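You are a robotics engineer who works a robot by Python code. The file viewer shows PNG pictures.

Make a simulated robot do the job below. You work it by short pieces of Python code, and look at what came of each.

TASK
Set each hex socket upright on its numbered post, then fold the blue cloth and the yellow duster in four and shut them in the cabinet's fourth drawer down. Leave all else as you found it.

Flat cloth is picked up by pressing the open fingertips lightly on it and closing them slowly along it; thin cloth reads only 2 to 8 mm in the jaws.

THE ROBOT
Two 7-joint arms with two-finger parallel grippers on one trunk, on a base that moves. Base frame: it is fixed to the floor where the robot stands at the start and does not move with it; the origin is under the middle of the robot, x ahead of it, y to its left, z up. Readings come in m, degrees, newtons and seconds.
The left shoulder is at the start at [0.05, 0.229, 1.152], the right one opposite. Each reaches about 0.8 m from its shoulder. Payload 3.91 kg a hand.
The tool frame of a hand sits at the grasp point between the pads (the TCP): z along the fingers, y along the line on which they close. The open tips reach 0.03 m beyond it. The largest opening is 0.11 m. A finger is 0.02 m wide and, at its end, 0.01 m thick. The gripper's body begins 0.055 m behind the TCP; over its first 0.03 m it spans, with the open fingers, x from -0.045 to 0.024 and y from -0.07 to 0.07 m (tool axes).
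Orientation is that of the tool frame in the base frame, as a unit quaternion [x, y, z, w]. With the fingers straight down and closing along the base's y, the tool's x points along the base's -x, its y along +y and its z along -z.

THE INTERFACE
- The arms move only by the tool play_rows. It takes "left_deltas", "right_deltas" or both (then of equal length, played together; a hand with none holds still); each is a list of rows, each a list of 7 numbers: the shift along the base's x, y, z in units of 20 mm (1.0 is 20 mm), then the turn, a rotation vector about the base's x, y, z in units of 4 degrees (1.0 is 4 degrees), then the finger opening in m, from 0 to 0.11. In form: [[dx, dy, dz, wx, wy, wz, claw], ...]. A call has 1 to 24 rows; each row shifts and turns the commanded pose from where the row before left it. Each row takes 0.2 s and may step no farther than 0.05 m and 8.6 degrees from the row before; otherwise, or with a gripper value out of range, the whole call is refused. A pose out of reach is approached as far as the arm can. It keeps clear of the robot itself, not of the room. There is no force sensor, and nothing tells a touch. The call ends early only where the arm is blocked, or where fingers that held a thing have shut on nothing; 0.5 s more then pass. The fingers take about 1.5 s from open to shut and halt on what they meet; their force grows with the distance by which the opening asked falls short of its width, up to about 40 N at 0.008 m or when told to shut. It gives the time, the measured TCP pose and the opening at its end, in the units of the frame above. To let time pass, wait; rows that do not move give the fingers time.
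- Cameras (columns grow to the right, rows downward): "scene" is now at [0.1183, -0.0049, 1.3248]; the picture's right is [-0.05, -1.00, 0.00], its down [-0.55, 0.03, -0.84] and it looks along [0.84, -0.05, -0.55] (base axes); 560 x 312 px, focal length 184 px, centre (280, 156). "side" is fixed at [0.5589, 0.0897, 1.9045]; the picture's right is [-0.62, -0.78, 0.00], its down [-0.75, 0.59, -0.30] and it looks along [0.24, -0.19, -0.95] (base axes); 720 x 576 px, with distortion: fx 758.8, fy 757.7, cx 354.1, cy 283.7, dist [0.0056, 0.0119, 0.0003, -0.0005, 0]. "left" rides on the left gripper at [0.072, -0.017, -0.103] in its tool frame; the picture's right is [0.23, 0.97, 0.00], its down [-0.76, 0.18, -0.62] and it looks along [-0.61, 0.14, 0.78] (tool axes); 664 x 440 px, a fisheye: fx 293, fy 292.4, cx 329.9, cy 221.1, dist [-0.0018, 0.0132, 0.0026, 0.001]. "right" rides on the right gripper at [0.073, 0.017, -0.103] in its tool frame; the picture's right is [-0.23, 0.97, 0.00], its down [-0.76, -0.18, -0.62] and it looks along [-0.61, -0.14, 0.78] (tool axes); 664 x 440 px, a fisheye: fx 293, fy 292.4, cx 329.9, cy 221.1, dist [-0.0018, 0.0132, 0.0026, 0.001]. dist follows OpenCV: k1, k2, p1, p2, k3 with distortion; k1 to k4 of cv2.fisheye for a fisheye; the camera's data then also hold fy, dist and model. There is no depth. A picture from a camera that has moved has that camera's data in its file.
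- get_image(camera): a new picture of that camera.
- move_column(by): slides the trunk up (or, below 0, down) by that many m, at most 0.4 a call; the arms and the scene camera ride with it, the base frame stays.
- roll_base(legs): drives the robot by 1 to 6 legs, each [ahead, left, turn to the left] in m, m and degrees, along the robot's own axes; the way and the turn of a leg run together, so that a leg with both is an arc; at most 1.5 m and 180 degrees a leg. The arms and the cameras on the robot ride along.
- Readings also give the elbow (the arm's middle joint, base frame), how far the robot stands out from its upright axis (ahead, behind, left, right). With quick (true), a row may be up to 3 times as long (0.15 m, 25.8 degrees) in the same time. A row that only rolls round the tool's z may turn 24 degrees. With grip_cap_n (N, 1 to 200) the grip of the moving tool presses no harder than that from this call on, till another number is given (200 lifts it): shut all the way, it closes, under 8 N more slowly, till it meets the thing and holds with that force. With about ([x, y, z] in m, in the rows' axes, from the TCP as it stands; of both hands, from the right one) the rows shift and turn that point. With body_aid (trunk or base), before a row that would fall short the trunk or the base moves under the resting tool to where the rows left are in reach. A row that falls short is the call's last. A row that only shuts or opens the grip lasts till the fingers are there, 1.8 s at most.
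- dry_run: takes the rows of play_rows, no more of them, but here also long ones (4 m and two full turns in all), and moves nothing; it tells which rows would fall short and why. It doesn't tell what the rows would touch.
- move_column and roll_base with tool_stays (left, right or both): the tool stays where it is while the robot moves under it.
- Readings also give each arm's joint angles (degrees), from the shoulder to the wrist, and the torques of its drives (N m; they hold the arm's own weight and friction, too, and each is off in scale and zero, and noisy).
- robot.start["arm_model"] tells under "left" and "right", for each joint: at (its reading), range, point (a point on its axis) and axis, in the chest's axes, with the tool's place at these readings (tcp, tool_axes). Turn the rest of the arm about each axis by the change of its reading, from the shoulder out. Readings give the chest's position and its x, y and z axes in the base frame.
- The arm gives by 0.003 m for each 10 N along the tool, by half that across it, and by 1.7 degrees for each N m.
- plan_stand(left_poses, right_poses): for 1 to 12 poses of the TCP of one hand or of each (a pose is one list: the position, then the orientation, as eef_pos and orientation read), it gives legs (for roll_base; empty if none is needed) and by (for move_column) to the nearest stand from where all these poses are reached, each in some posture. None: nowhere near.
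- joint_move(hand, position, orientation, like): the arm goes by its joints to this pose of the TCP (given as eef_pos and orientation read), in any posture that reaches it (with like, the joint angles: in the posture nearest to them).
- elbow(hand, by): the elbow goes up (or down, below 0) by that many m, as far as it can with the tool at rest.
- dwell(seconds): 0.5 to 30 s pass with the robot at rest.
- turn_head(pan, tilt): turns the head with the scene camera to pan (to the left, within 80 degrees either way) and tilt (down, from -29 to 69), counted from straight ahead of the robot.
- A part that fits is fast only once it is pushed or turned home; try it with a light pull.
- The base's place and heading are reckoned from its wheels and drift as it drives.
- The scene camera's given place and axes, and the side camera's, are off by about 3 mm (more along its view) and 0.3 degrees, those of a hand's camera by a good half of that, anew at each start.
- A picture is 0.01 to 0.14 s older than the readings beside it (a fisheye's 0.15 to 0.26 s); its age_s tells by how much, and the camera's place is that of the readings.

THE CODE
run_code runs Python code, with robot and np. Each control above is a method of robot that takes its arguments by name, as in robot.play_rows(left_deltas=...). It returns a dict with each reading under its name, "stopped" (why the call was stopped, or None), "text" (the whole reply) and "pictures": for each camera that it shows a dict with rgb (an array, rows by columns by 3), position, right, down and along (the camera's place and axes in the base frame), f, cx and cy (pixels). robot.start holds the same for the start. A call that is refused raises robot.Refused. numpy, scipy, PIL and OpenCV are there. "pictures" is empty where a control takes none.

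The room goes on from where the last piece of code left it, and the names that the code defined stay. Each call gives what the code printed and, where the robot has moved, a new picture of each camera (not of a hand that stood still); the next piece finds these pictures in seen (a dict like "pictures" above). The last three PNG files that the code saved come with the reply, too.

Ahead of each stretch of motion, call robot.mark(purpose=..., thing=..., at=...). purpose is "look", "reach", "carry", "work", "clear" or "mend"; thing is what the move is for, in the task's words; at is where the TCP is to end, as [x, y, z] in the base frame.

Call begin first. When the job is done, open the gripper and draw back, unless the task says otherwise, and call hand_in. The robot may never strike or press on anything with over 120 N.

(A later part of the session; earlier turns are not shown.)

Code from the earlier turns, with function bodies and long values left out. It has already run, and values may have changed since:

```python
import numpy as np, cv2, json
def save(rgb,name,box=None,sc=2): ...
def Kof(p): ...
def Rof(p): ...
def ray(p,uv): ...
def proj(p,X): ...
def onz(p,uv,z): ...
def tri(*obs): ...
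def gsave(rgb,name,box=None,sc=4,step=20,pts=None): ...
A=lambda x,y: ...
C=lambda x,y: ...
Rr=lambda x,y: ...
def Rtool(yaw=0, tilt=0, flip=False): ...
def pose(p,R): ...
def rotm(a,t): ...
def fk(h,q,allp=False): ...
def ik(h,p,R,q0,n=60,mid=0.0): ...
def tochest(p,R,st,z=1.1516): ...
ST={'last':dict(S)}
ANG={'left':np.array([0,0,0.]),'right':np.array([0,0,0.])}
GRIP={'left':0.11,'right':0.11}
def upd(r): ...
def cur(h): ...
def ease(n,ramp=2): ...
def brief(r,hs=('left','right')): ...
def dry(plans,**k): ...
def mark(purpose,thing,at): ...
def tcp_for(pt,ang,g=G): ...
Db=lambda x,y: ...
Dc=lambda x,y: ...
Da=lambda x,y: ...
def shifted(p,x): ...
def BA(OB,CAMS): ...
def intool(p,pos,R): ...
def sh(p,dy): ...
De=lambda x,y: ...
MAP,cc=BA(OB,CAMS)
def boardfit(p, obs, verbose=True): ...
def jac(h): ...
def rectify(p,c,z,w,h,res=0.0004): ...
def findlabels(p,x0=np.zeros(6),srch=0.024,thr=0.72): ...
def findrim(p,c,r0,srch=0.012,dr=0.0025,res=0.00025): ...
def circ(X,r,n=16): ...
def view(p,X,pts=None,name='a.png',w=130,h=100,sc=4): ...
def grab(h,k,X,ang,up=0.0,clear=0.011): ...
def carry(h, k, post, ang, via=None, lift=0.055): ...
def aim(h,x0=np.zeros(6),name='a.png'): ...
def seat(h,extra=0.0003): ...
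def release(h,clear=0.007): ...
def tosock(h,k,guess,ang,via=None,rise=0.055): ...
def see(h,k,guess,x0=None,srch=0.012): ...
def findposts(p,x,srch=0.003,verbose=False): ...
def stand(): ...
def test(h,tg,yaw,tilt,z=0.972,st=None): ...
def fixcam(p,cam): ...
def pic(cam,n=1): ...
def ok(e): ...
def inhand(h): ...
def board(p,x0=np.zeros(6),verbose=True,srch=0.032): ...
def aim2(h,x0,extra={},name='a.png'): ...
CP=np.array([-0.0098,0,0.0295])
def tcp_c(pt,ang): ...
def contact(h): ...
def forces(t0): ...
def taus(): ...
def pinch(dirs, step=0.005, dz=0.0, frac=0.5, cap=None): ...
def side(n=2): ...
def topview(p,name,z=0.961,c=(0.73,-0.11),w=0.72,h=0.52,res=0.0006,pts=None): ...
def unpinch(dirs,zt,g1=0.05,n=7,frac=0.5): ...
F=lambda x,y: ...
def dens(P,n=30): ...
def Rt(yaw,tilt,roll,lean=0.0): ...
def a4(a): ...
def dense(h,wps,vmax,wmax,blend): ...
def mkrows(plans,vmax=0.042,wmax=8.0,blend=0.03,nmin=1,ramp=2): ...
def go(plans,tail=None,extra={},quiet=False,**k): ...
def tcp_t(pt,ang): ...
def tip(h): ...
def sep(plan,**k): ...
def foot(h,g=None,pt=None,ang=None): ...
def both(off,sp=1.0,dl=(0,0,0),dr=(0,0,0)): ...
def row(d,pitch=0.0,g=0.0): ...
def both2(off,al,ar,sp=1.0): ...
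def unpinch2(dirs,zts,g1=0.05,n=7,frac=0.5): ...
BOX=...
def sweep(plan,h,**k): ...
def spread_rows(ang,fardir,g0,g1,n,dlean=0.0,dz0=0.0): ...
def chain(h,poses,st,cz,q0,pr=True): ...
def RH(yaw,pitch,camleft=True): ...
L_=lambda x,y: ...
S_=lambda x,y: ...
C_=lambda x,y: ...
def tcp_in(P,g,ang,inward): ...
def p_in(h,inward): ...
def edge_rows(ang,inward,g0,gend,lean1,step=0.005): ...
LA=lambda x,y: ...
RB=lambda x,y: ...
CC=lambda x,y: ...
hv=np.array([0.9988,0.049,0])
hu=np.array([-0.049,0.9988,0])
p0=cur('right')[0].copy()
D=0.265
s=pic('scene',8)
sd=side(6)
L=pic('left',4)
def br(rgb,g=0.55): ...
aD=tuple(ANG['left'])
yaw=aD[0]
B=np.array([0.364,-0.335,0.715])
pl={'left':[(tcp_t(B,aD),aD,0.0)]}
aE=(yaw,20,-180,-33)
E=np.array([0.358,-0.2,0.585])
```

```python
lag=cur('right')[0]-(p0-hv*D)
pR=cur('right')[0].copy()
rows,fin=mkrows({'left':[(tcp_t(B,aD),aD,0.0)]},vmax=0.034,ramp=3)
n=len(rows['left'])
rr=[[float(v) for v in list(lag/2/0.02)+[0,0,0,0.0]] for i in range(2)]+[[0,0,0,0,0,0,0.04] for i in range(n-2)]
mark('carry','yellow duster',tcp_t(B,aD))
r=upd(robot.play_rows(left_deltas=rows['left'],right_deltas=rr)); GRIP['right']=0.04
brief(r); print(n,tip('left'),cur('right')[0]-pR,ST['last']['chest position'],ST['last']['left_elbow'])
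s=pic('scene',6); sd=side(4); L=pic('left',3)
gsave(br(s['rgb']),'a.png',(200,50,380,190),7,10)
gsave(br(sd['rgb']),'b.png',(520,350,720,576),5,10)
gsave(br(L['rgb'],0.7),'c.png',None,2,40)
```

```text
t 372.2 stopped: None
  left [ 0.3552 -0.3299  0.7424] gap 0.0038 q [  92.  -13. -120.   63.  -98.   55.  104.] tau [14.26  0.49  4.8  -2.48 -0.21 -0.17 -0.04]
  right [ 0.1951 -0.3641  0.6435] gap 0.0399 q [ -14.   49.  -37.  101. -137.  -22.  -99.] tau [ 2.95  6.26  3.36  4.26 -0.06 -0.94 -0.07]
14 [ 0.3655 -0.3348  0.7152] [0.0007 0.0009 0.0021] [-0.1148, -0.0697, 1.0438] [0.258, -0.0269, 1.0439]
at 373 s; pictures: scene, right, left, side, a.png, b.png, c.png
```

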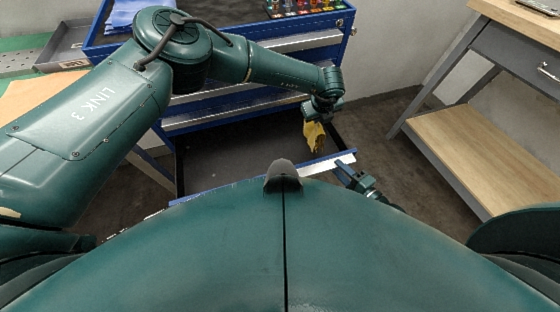

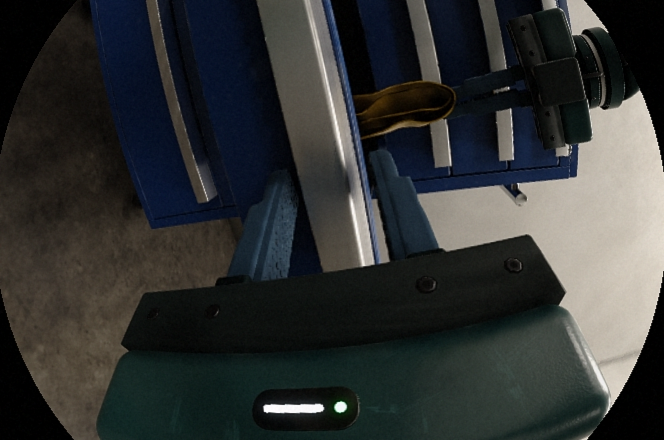

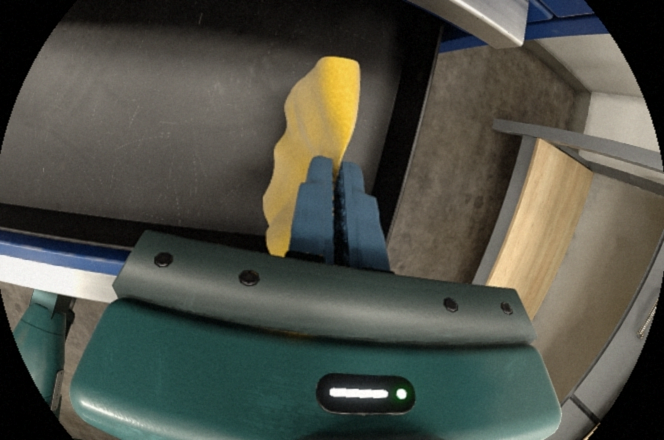

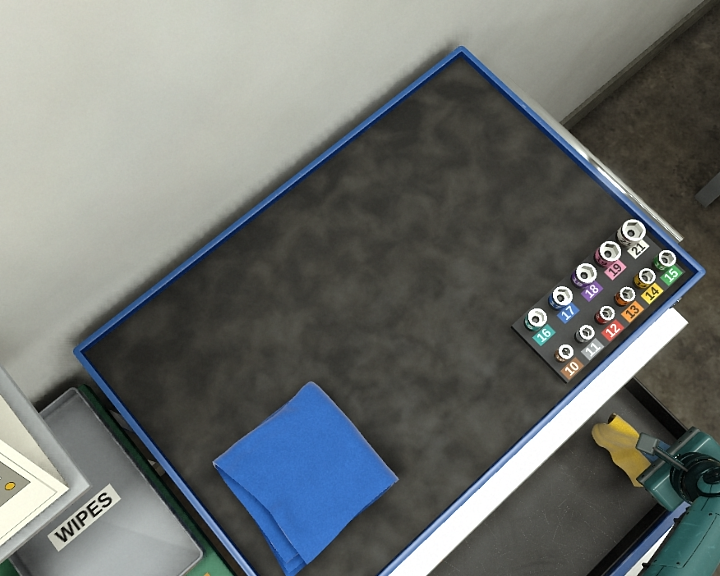

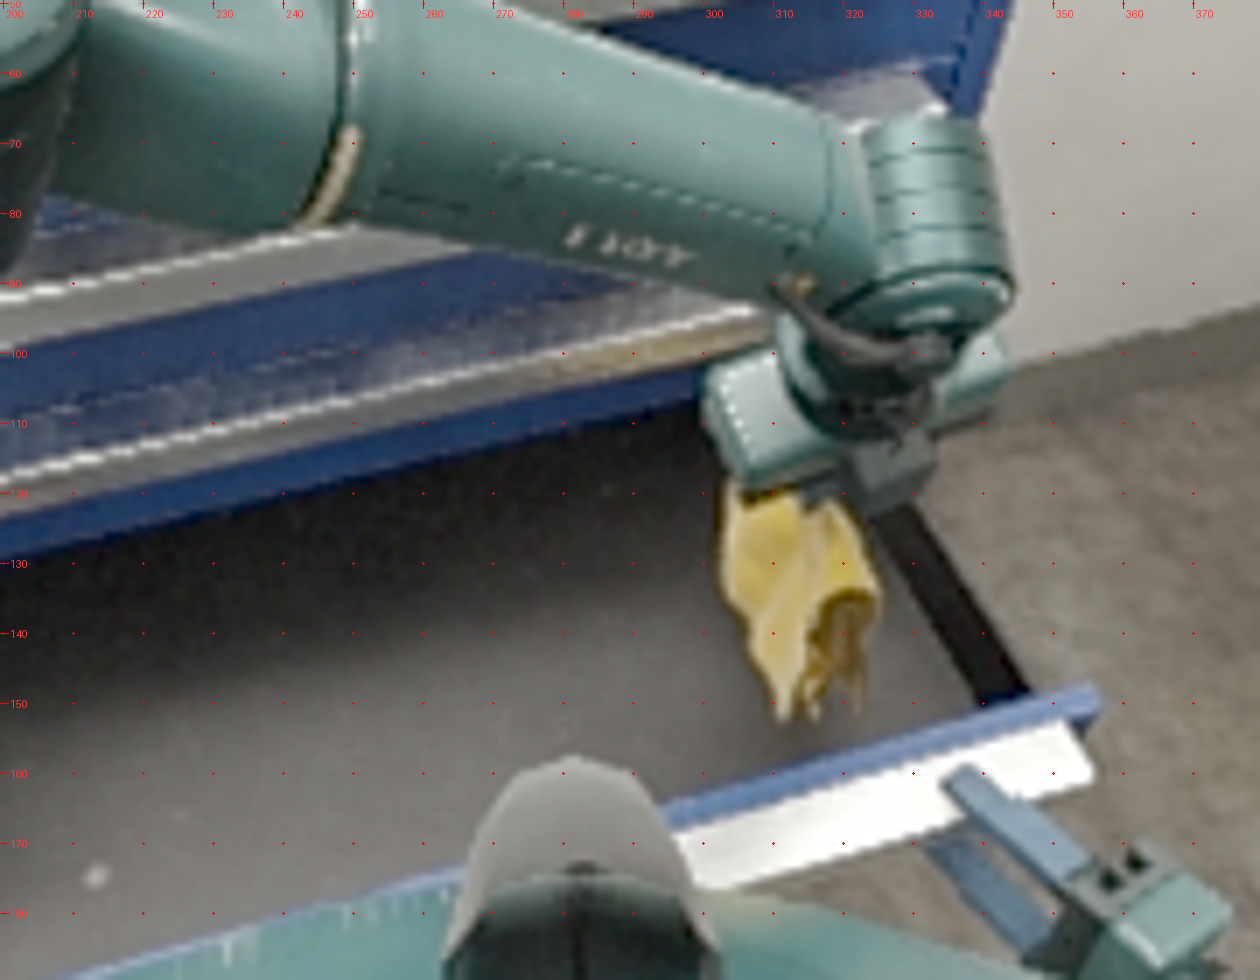

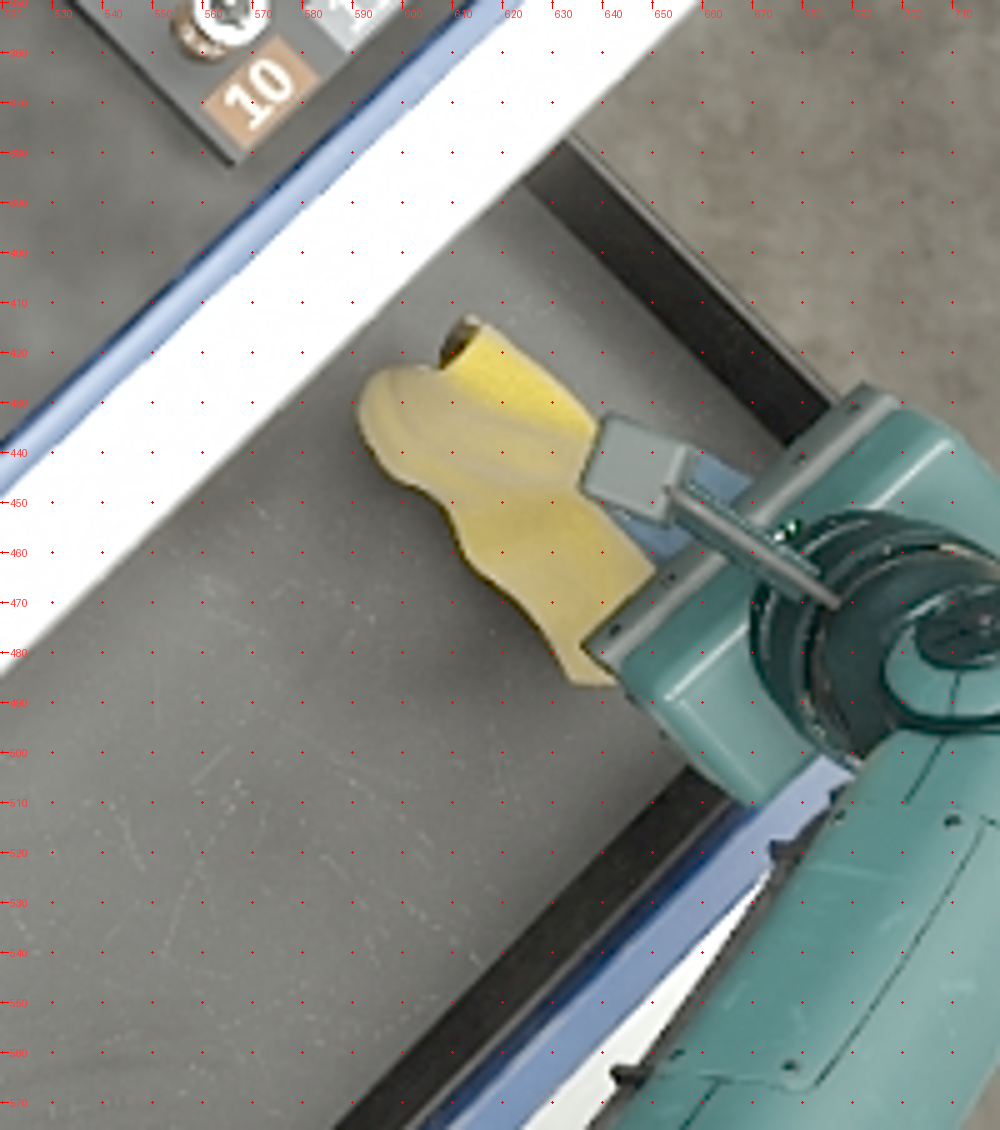

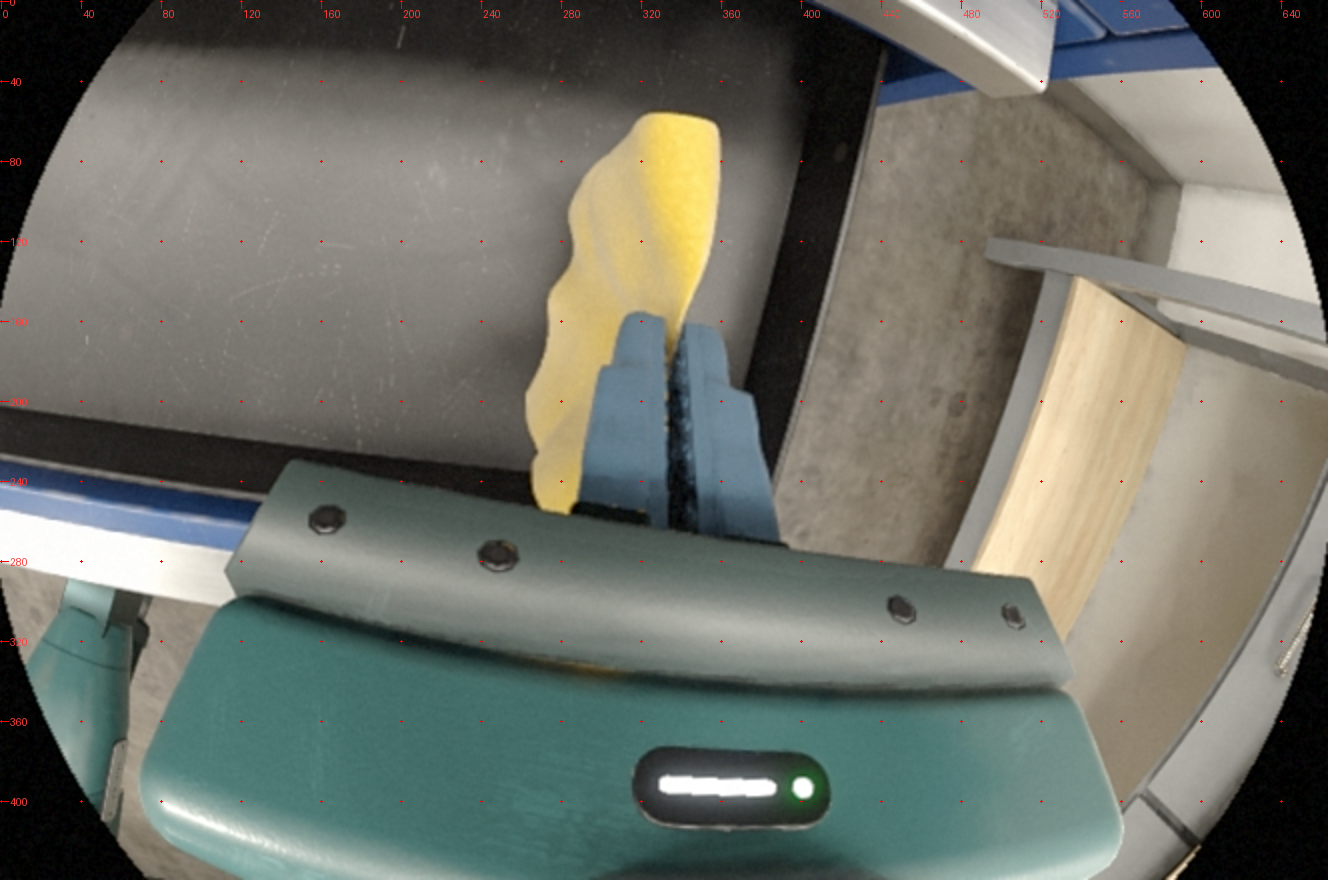

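```python
print('near low corner',tri((s,(310.3,152)),(sd,(633.5,486))))
print('far low',tri((L,(284,106)),(sd,(591.5,432))))
print('mid low',tri((L,(274,148)),(sd,(612,460))))
print('far spine',tri((L,(322,58)),(sd,(607.5,423.5))),tri((L,(358,62)),(sd,(615,413))))
Rp=pic('right',4); gsave(br(Rp['rgb'],0.5),'a.png',(320,0,620,200),4,20)
```

```text
near low corner (array([ 0.3122, -0.3062,  0.6064]), array([0.0009, 0.0009]))
far low (array([ 0.4073, -0.3224,  0.5631]), array([0.0087, 0.0087]))
mid low (array([ 0.3598, -0.3151,  0.5853]), array([0.0012, 0.0012]))
far spine (array([ 0.4236, -0.3138,  0.7045]), array([0.0013, 0.0013])) (array([ 0.4278, -0.3335,  0.7061]), array([0.0008, 0.0008]))
at 373 s; pictures: a.png
```

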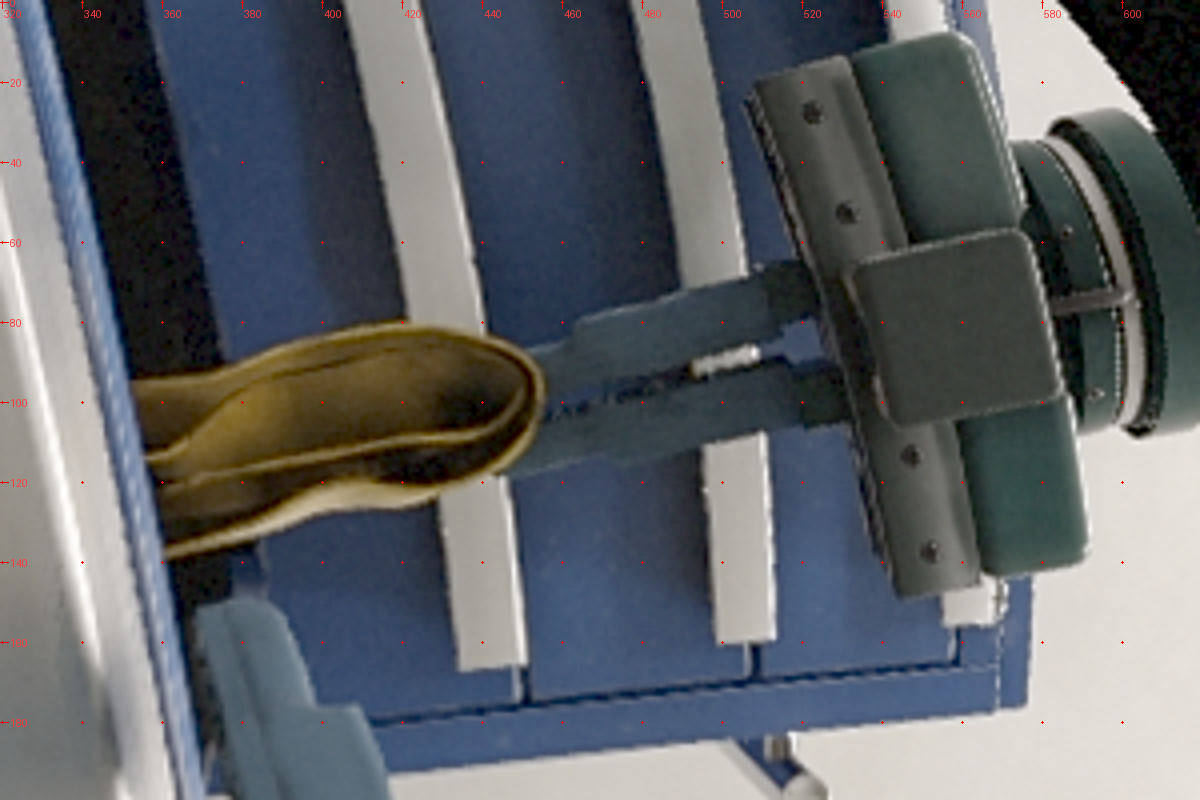

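```python
def A(l,t=20): return (yaw,t,-180,l)
W=[((0.365,-0.318,0.693),-14),((0.362,-0.255,0.645),-24),((0.359,-0.197,0.601),-32),((0.358,-0.184,0.588),-33)]
pl={'left':[(tcp_t(p,A(l)),A(l),0.0) for p,l in W]}
r=dry(pl,vmax=0.018)
if 'every row' in r['text']:
    mark('carry','yellow duster',pl['left'][-1][0])
    r=go(pl,vmax=0.018,ramp=2)
    print(tip('left'),contact('left'),ST['last']['chest position'],cur('right')[0]-pR)
    s=pic('scene',6); sd=side(4); L=pic('left',3)
    gsave(br(s['rgb']),'a.png',(200,50,380,190),7,10)
    gsave(br(sd['rgb']),'b.png',(520,350,720,576),5,10)
    gsave(br(L['rgb'],0.7),'c.png',None,2,40)
```

```text
14 rows; every row is in reach
left 14 rows; off mm [-1.4 -0.2 -0.3] deg [-0.03 -0.09  0.14]
t 376.1 stopped: None
  left [ 0.3458 -0.1696  0.6109] gap 0.0038 q [  70.   24. -118.   92. -160.   36.  138.] tau [13.24  0.97  5.01  1.46 -0.21 -0.07 -0.04]
[ 0.3566 -0.1842  0.5877] [ 0.3475 -0.1865  0.5849] [-0.1151, -0.0697, 1.041] [0.0006 0.0009 0.0018]
at 376 s; pictures: scene, left, side, a.png, b.png, c.png
```

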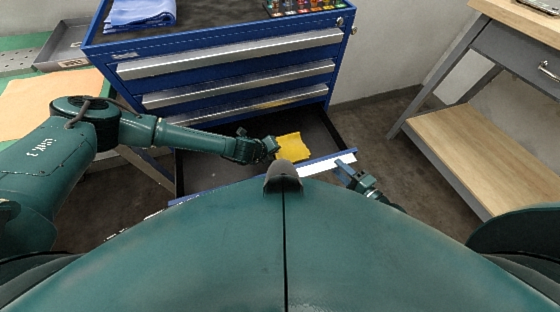

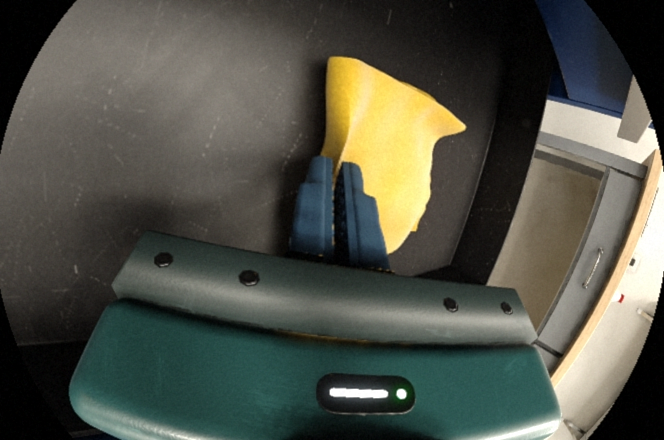

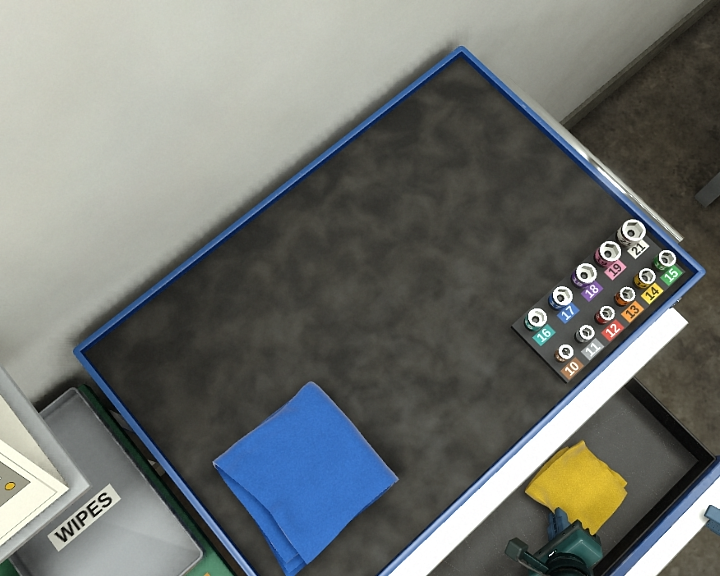

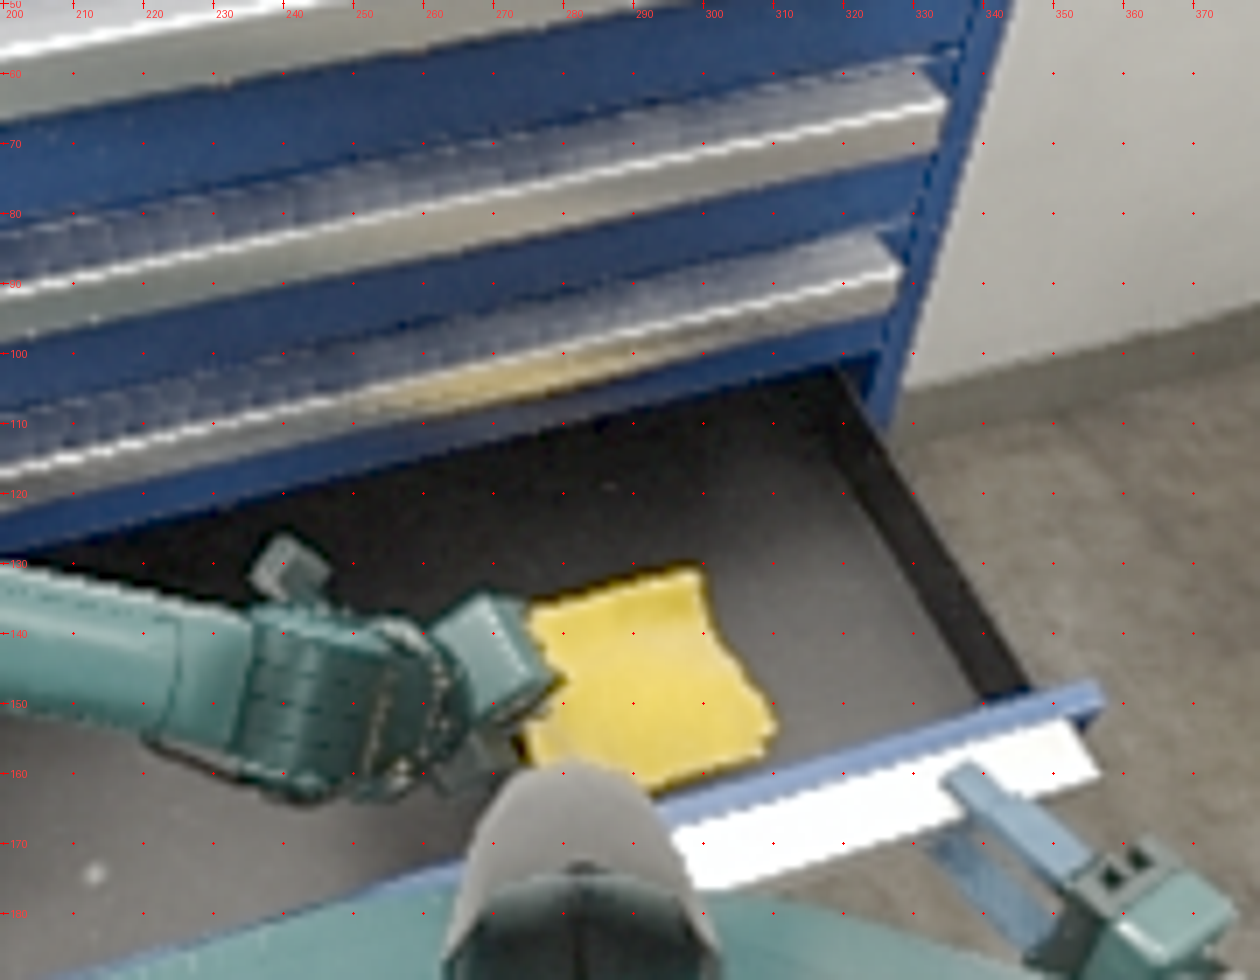

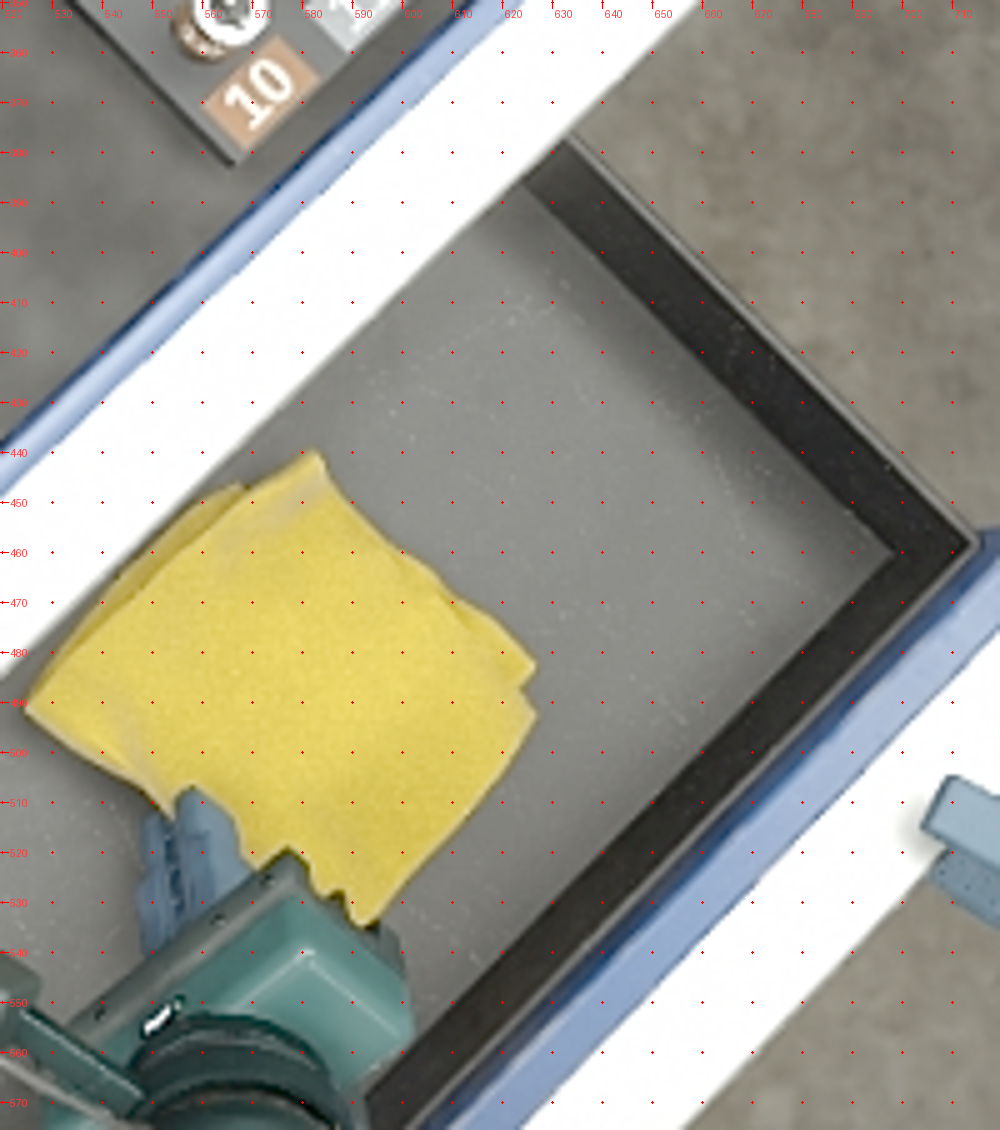

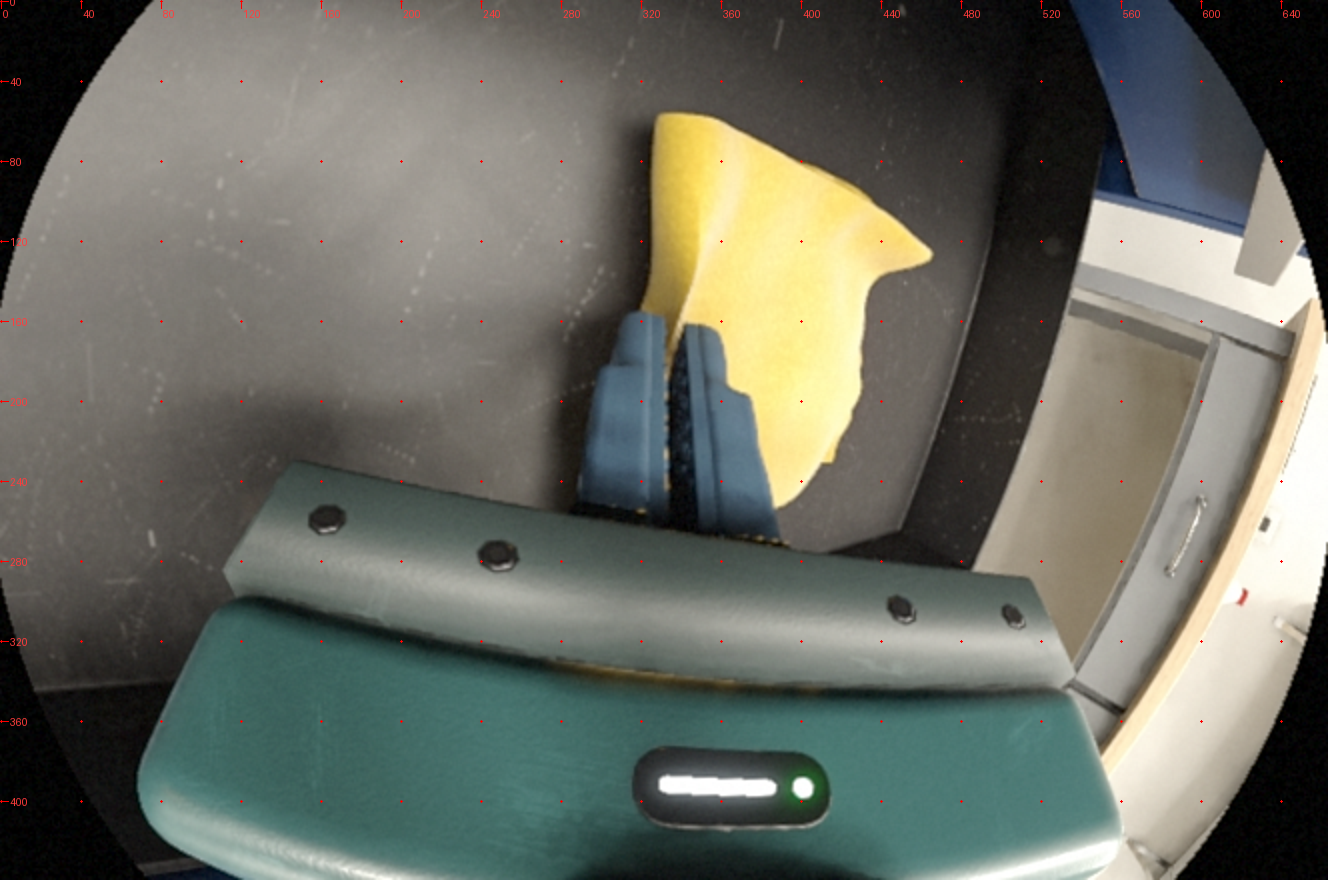

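```python
dv=hu*np.cos(np.radians(33))+np.array([0,0,np.sin(np.radians(33))])
g0=0.0038; gp=g0; rw=[]
for g in (0.014,0.014,0.02,0.027,0.036):
    rw.append([float(v) for v in list(dv*(g-gp)*0.5/0.02)+[0,0,0,g]]); gp=g
mark('clear','yellow duster',tcp_t((0.36,-0.10,0.72),A(-15,24)))
r=upd(robot.play_rows(left_deltas=rw)); GRIP['left']=0.036
print(tip('left'),r['left_finger_gap'])
pl={'left':[(tcp_t((0.352,-0.145,0.64),A(-30)),A(-30),0.036,0.7),(tcp_t((0.36,-0.09,0.76),A(-12,24)),A(-12,24),0.036)]}
r=go(pl)
s=pic('scene',6); sd=side(4); L=pic('left',3)
gsave(br(s['rgb']),'a.png',(200,50,380,190),7,10)
gsave(br(sd['rgb']),'b.png',(480,400,680,576),5,10)
gsave(br(L['rgb'],0.8),'c.png',None,2,40)
```

```text
[ 0.3559 -0.1705  0.5968] 0.0357
left 7 rows; off mm [0.6 0.1 0.1] deg [-0.06  0.11 -0.04]
t 379.3 stopped: None
  left [ 0.3484 -0.0849  0.7865] gap 0.0357 q [ 102.   33. -121.  119. -122.   61.  118.] tau [12.53  1.03  5.34 -0.29 -0.3   0.11 -0.01]
at 379 s; pictures: scene, left, side, a.png, b.png, c.png
```

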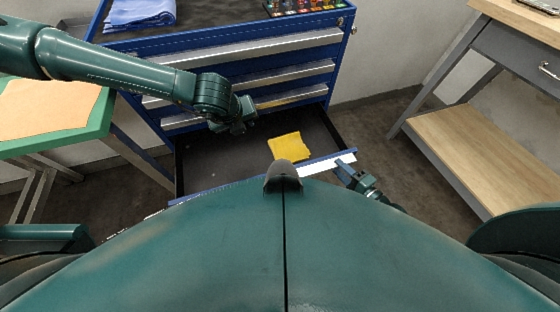

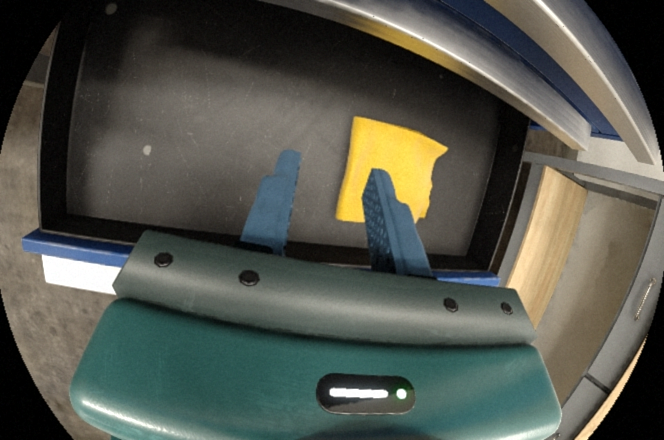

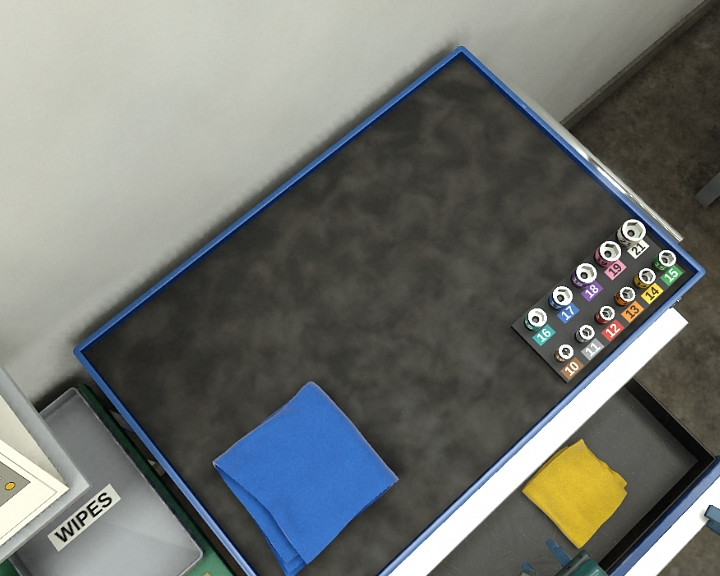

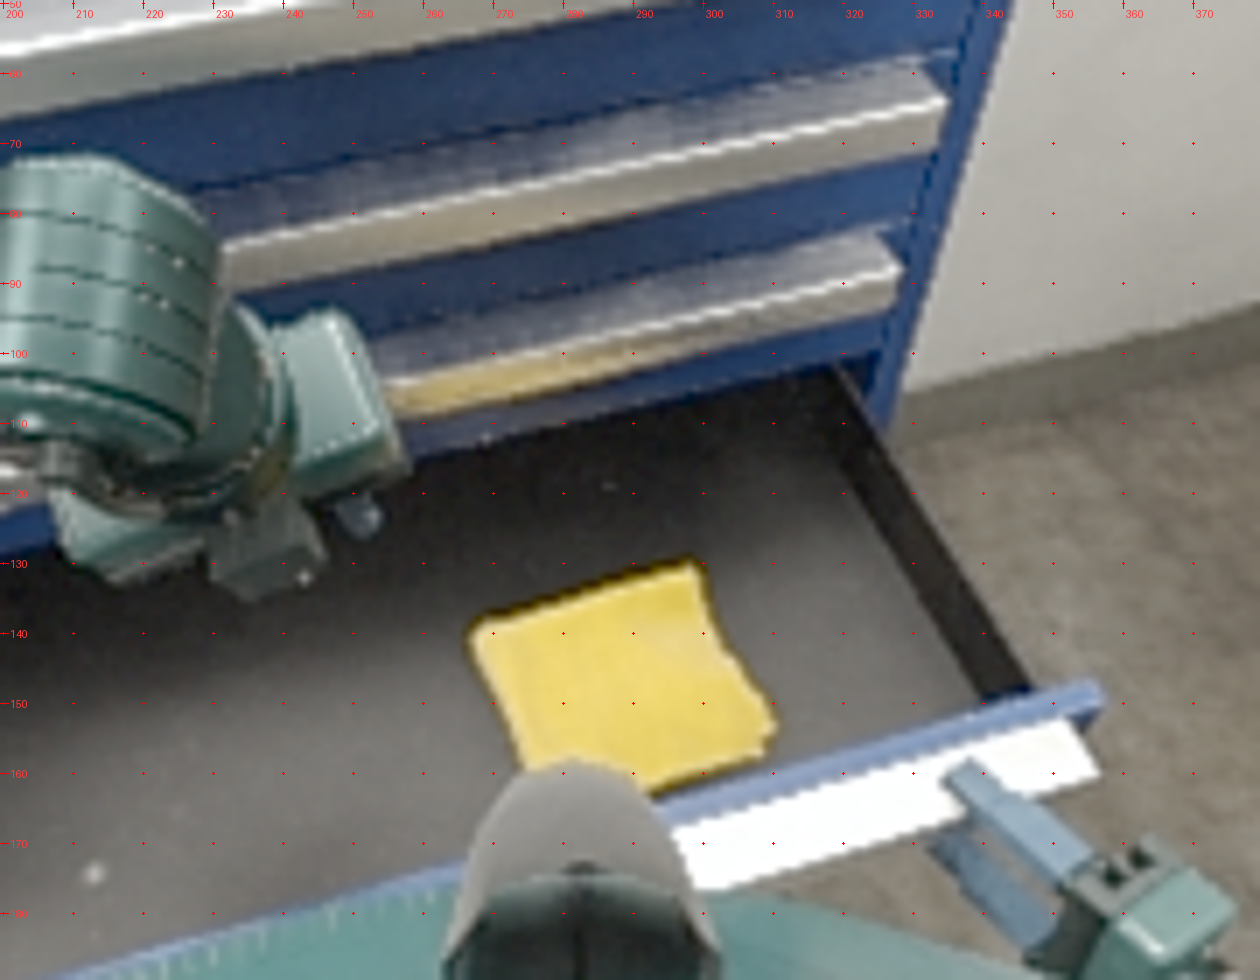

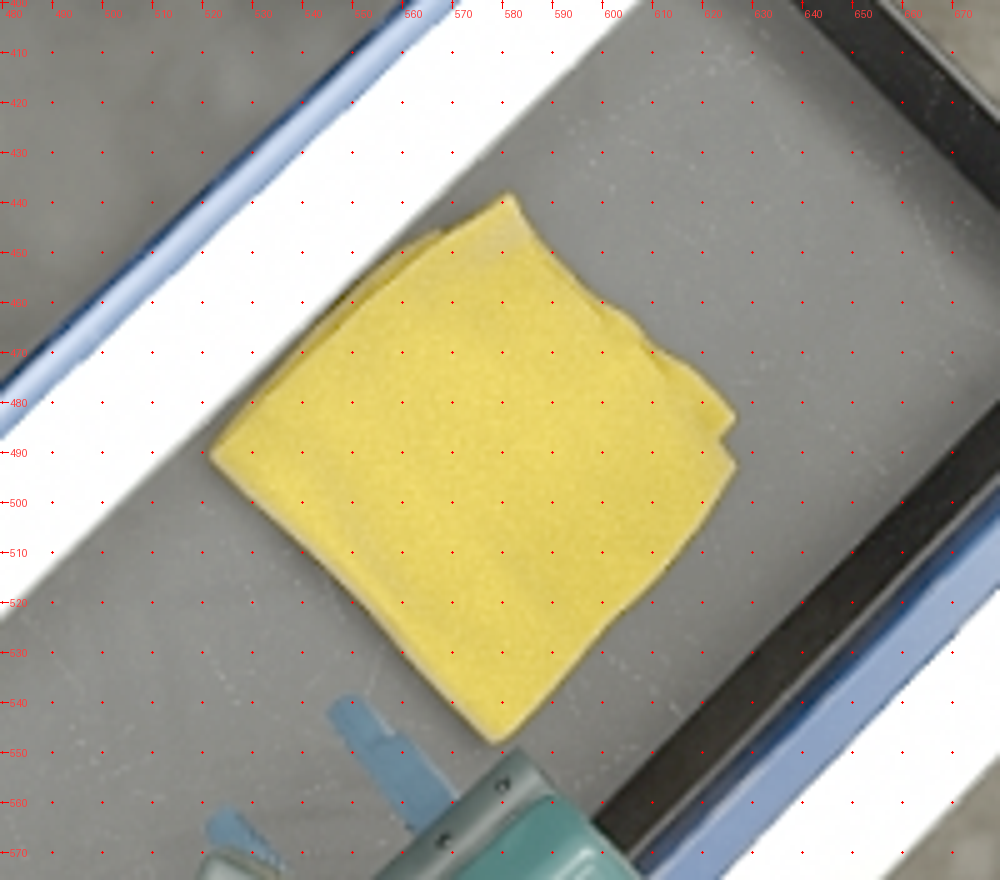

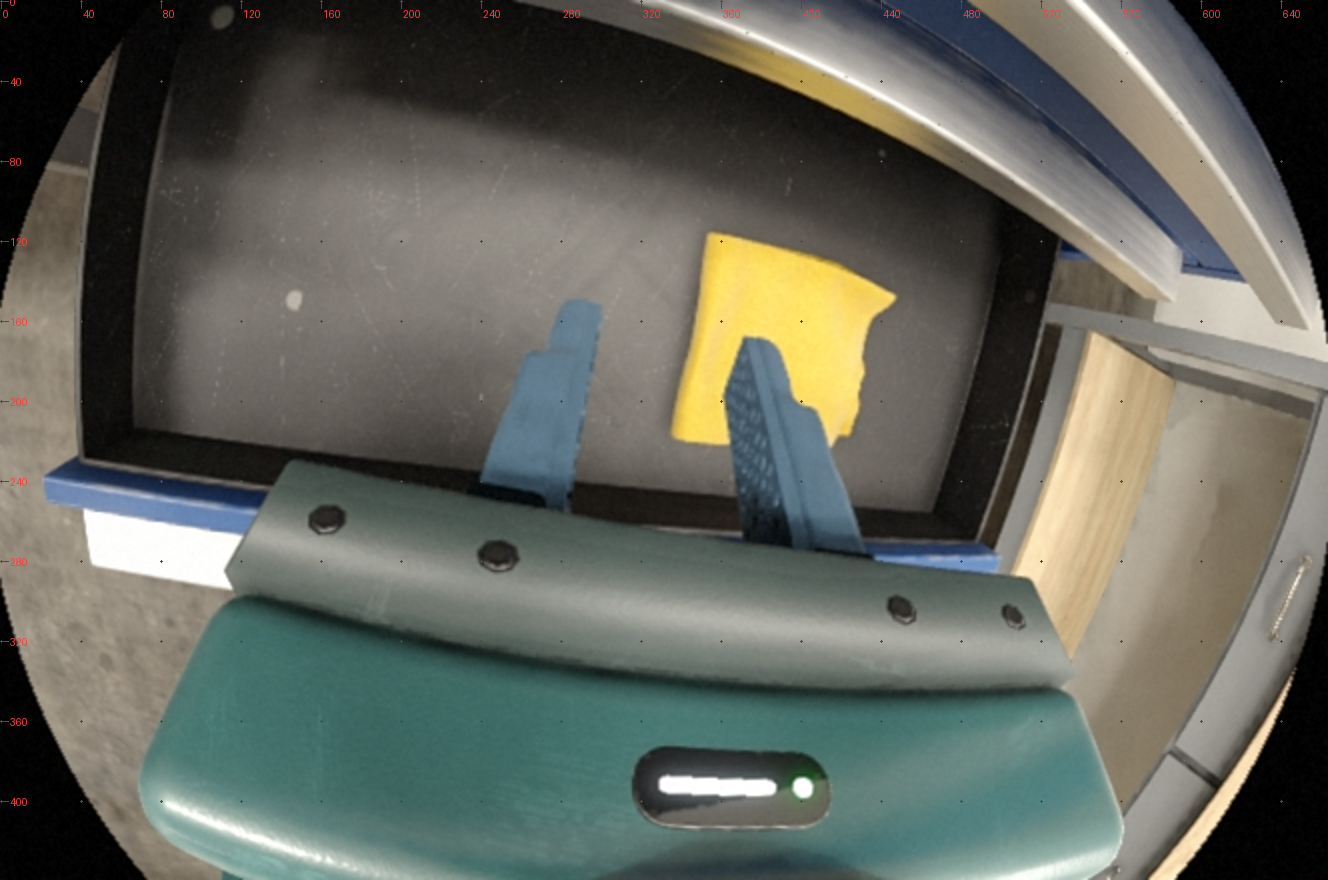

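```python
L=pic('left',8); sd=side(8); s=pic('scene',8)
gsave(L['rgb'],'a.png',(325,100,465,235),8,10)
topview(sd,'b.png',0.972,(0.64,0.09),0.3,0.3,0.0003)
gsave(s['rgb'],'c.png',(90,0,200,45),12,10)
print('far R corner',tri((L,(447,148)),(sd,(581,438.5))),'far L',tri((L,(354,116.5)),(sd,(522,490.5))),'near L',tri((L,(336,218)),(sd,(578,548))))
print('spot',tri((L,(146.7,149.7)),(s,(212.9,174.2))))
```

```text
far R corner (array([ 0.421 , -0.2975,  0.5899]), array([0.0009, 0.0009])) far L (array([ 0.4196, -0.1622,  0.5773]), array([0.0022, 0.0022])) near L (array([ 0.2912, -0.1771,  0.5635]), array([0.0007, 0.0007]))
spot (array([0.3332, 0.0628, 0.574 ]), array([0.0024, 0.0024]))
at 379 s; pictures: a.png, b.png, c.png
```

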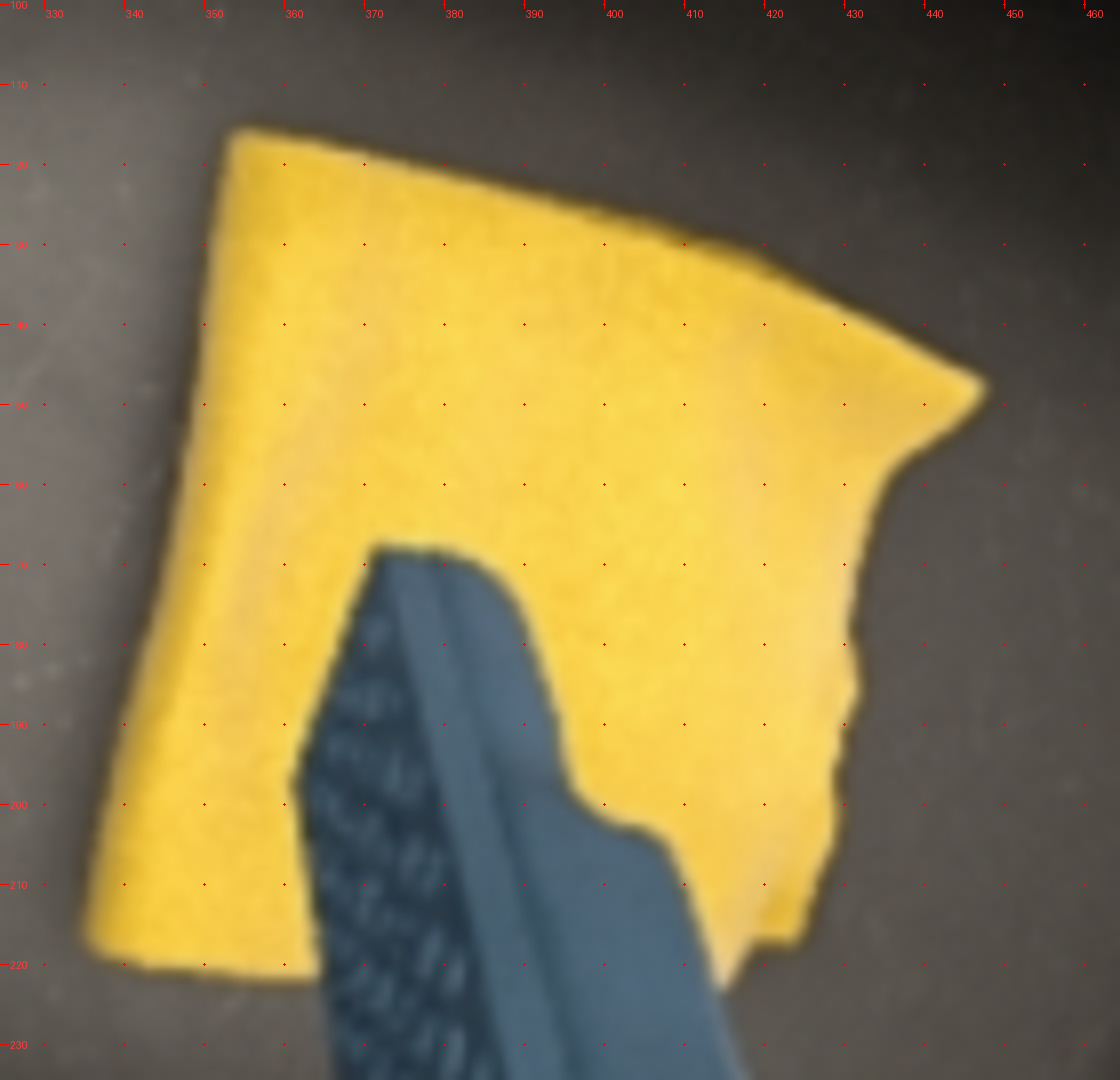

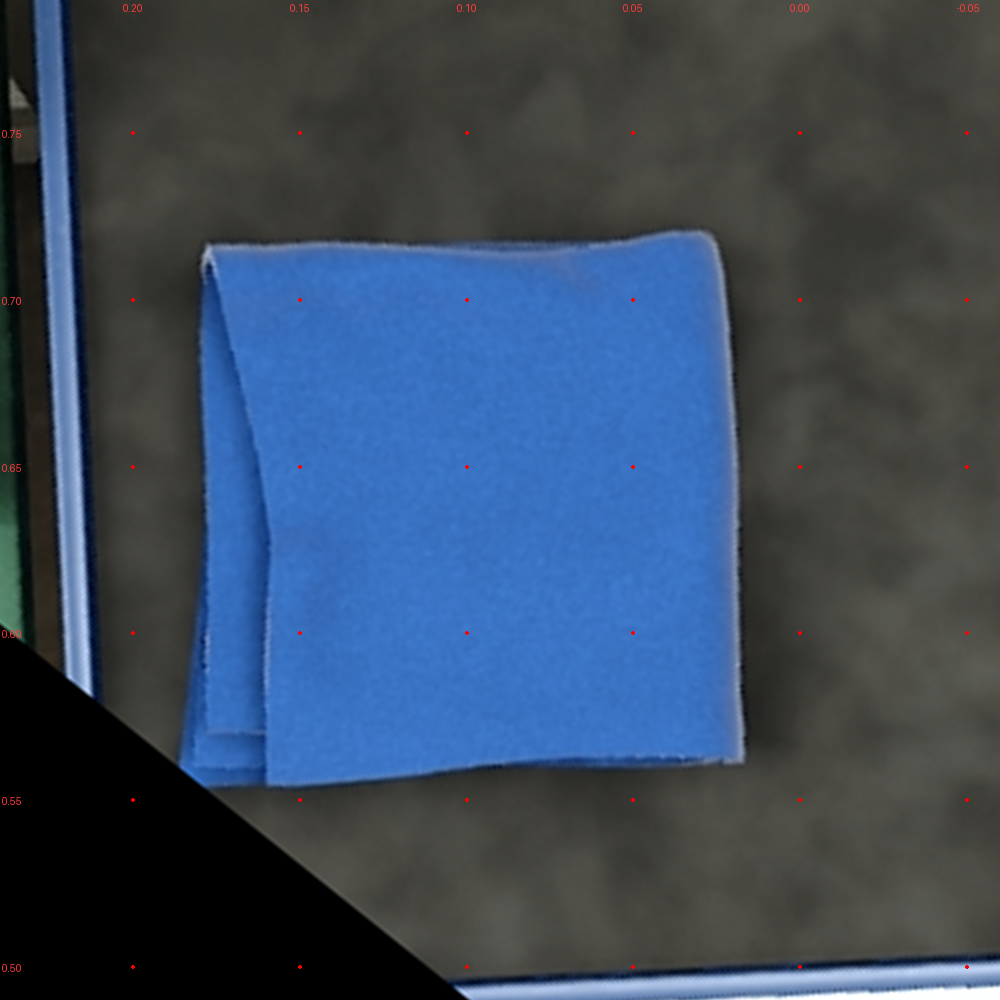

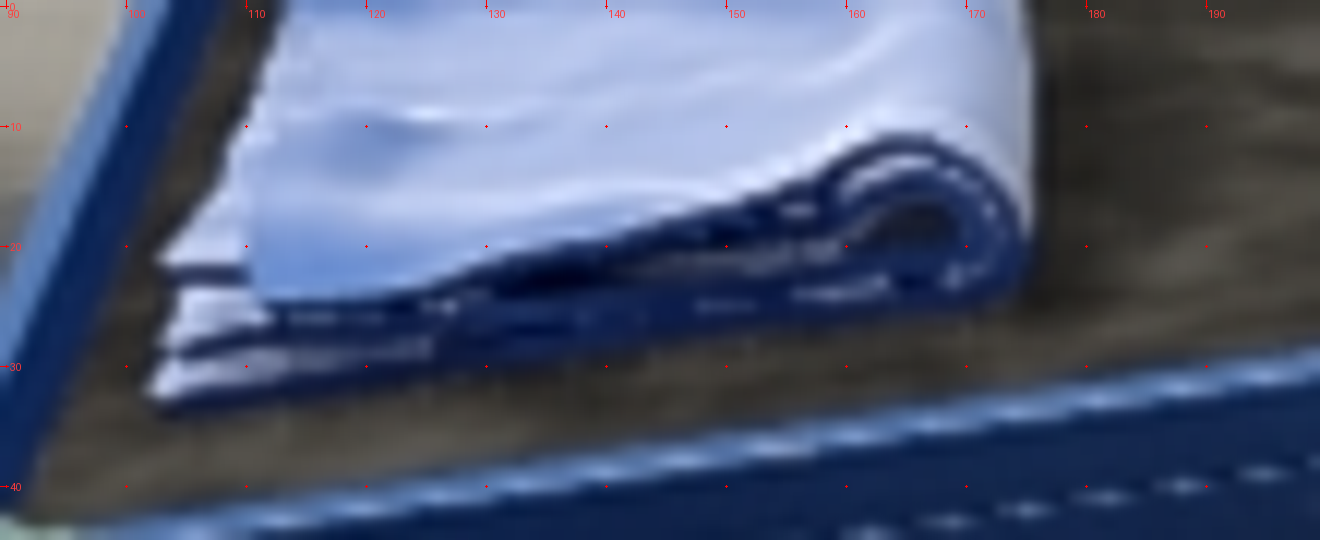

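```python
yb=2.5; inw=np.array([-np.sin(np.radians(yb)),np.cos(np.radians(yb)),0])
def AB(l,t): return (yb,t,-180,l)
Pin=np.array([0.637,0.043,0.9708]); gB=0.042
for T in (24,27,30):
    a0=AB(12,T); a1=AB(22,T)
    G=tcp_in(Pin,gB,a0,inw); G1=tcp_in(Pin,0.007,a1,inw)
    pl=[(tcp_t((0.39,-0.03,1.0),AB(4,T)),AB(4,T),gB),(G+[-0.07,-0.005,0.07],a0,gB),(G+[0,0,0.04],a0,gB),(G,a0,gB),(G1,a1,0.007)]
    print('T',T); r=dry({'left':pl},blend=0.0)
    pl2=pl+[(tcp_t((0.62,0.06,1.06),AB(15,T)),AB(15,T),0),(tcp_t((0.585,0.06,1.145),AB(11,T)),AB(11,T),0),(tcp_t((0.35,0.07,1.15),AB(11,T)),AB(11,T),0),(tcp_t((0.355,0.11,0.75),AB(11,T)),AB(11,T),0),(tcp_t((0.375,-0.05,0.59),AB(33,T)),AB(33,T),0)]
    r=dry({'left':pl2},blend=0.0)
```

```text
T 24
18 rows; every row is in reach
43 rows; every row is in reach
T 27
18 rows; every row is in reach
43 rows; every row is in reach
T 30
18 rows; every row is in reach
43 rows; every row is in reach
at 379 s; pictures: scene, side
```

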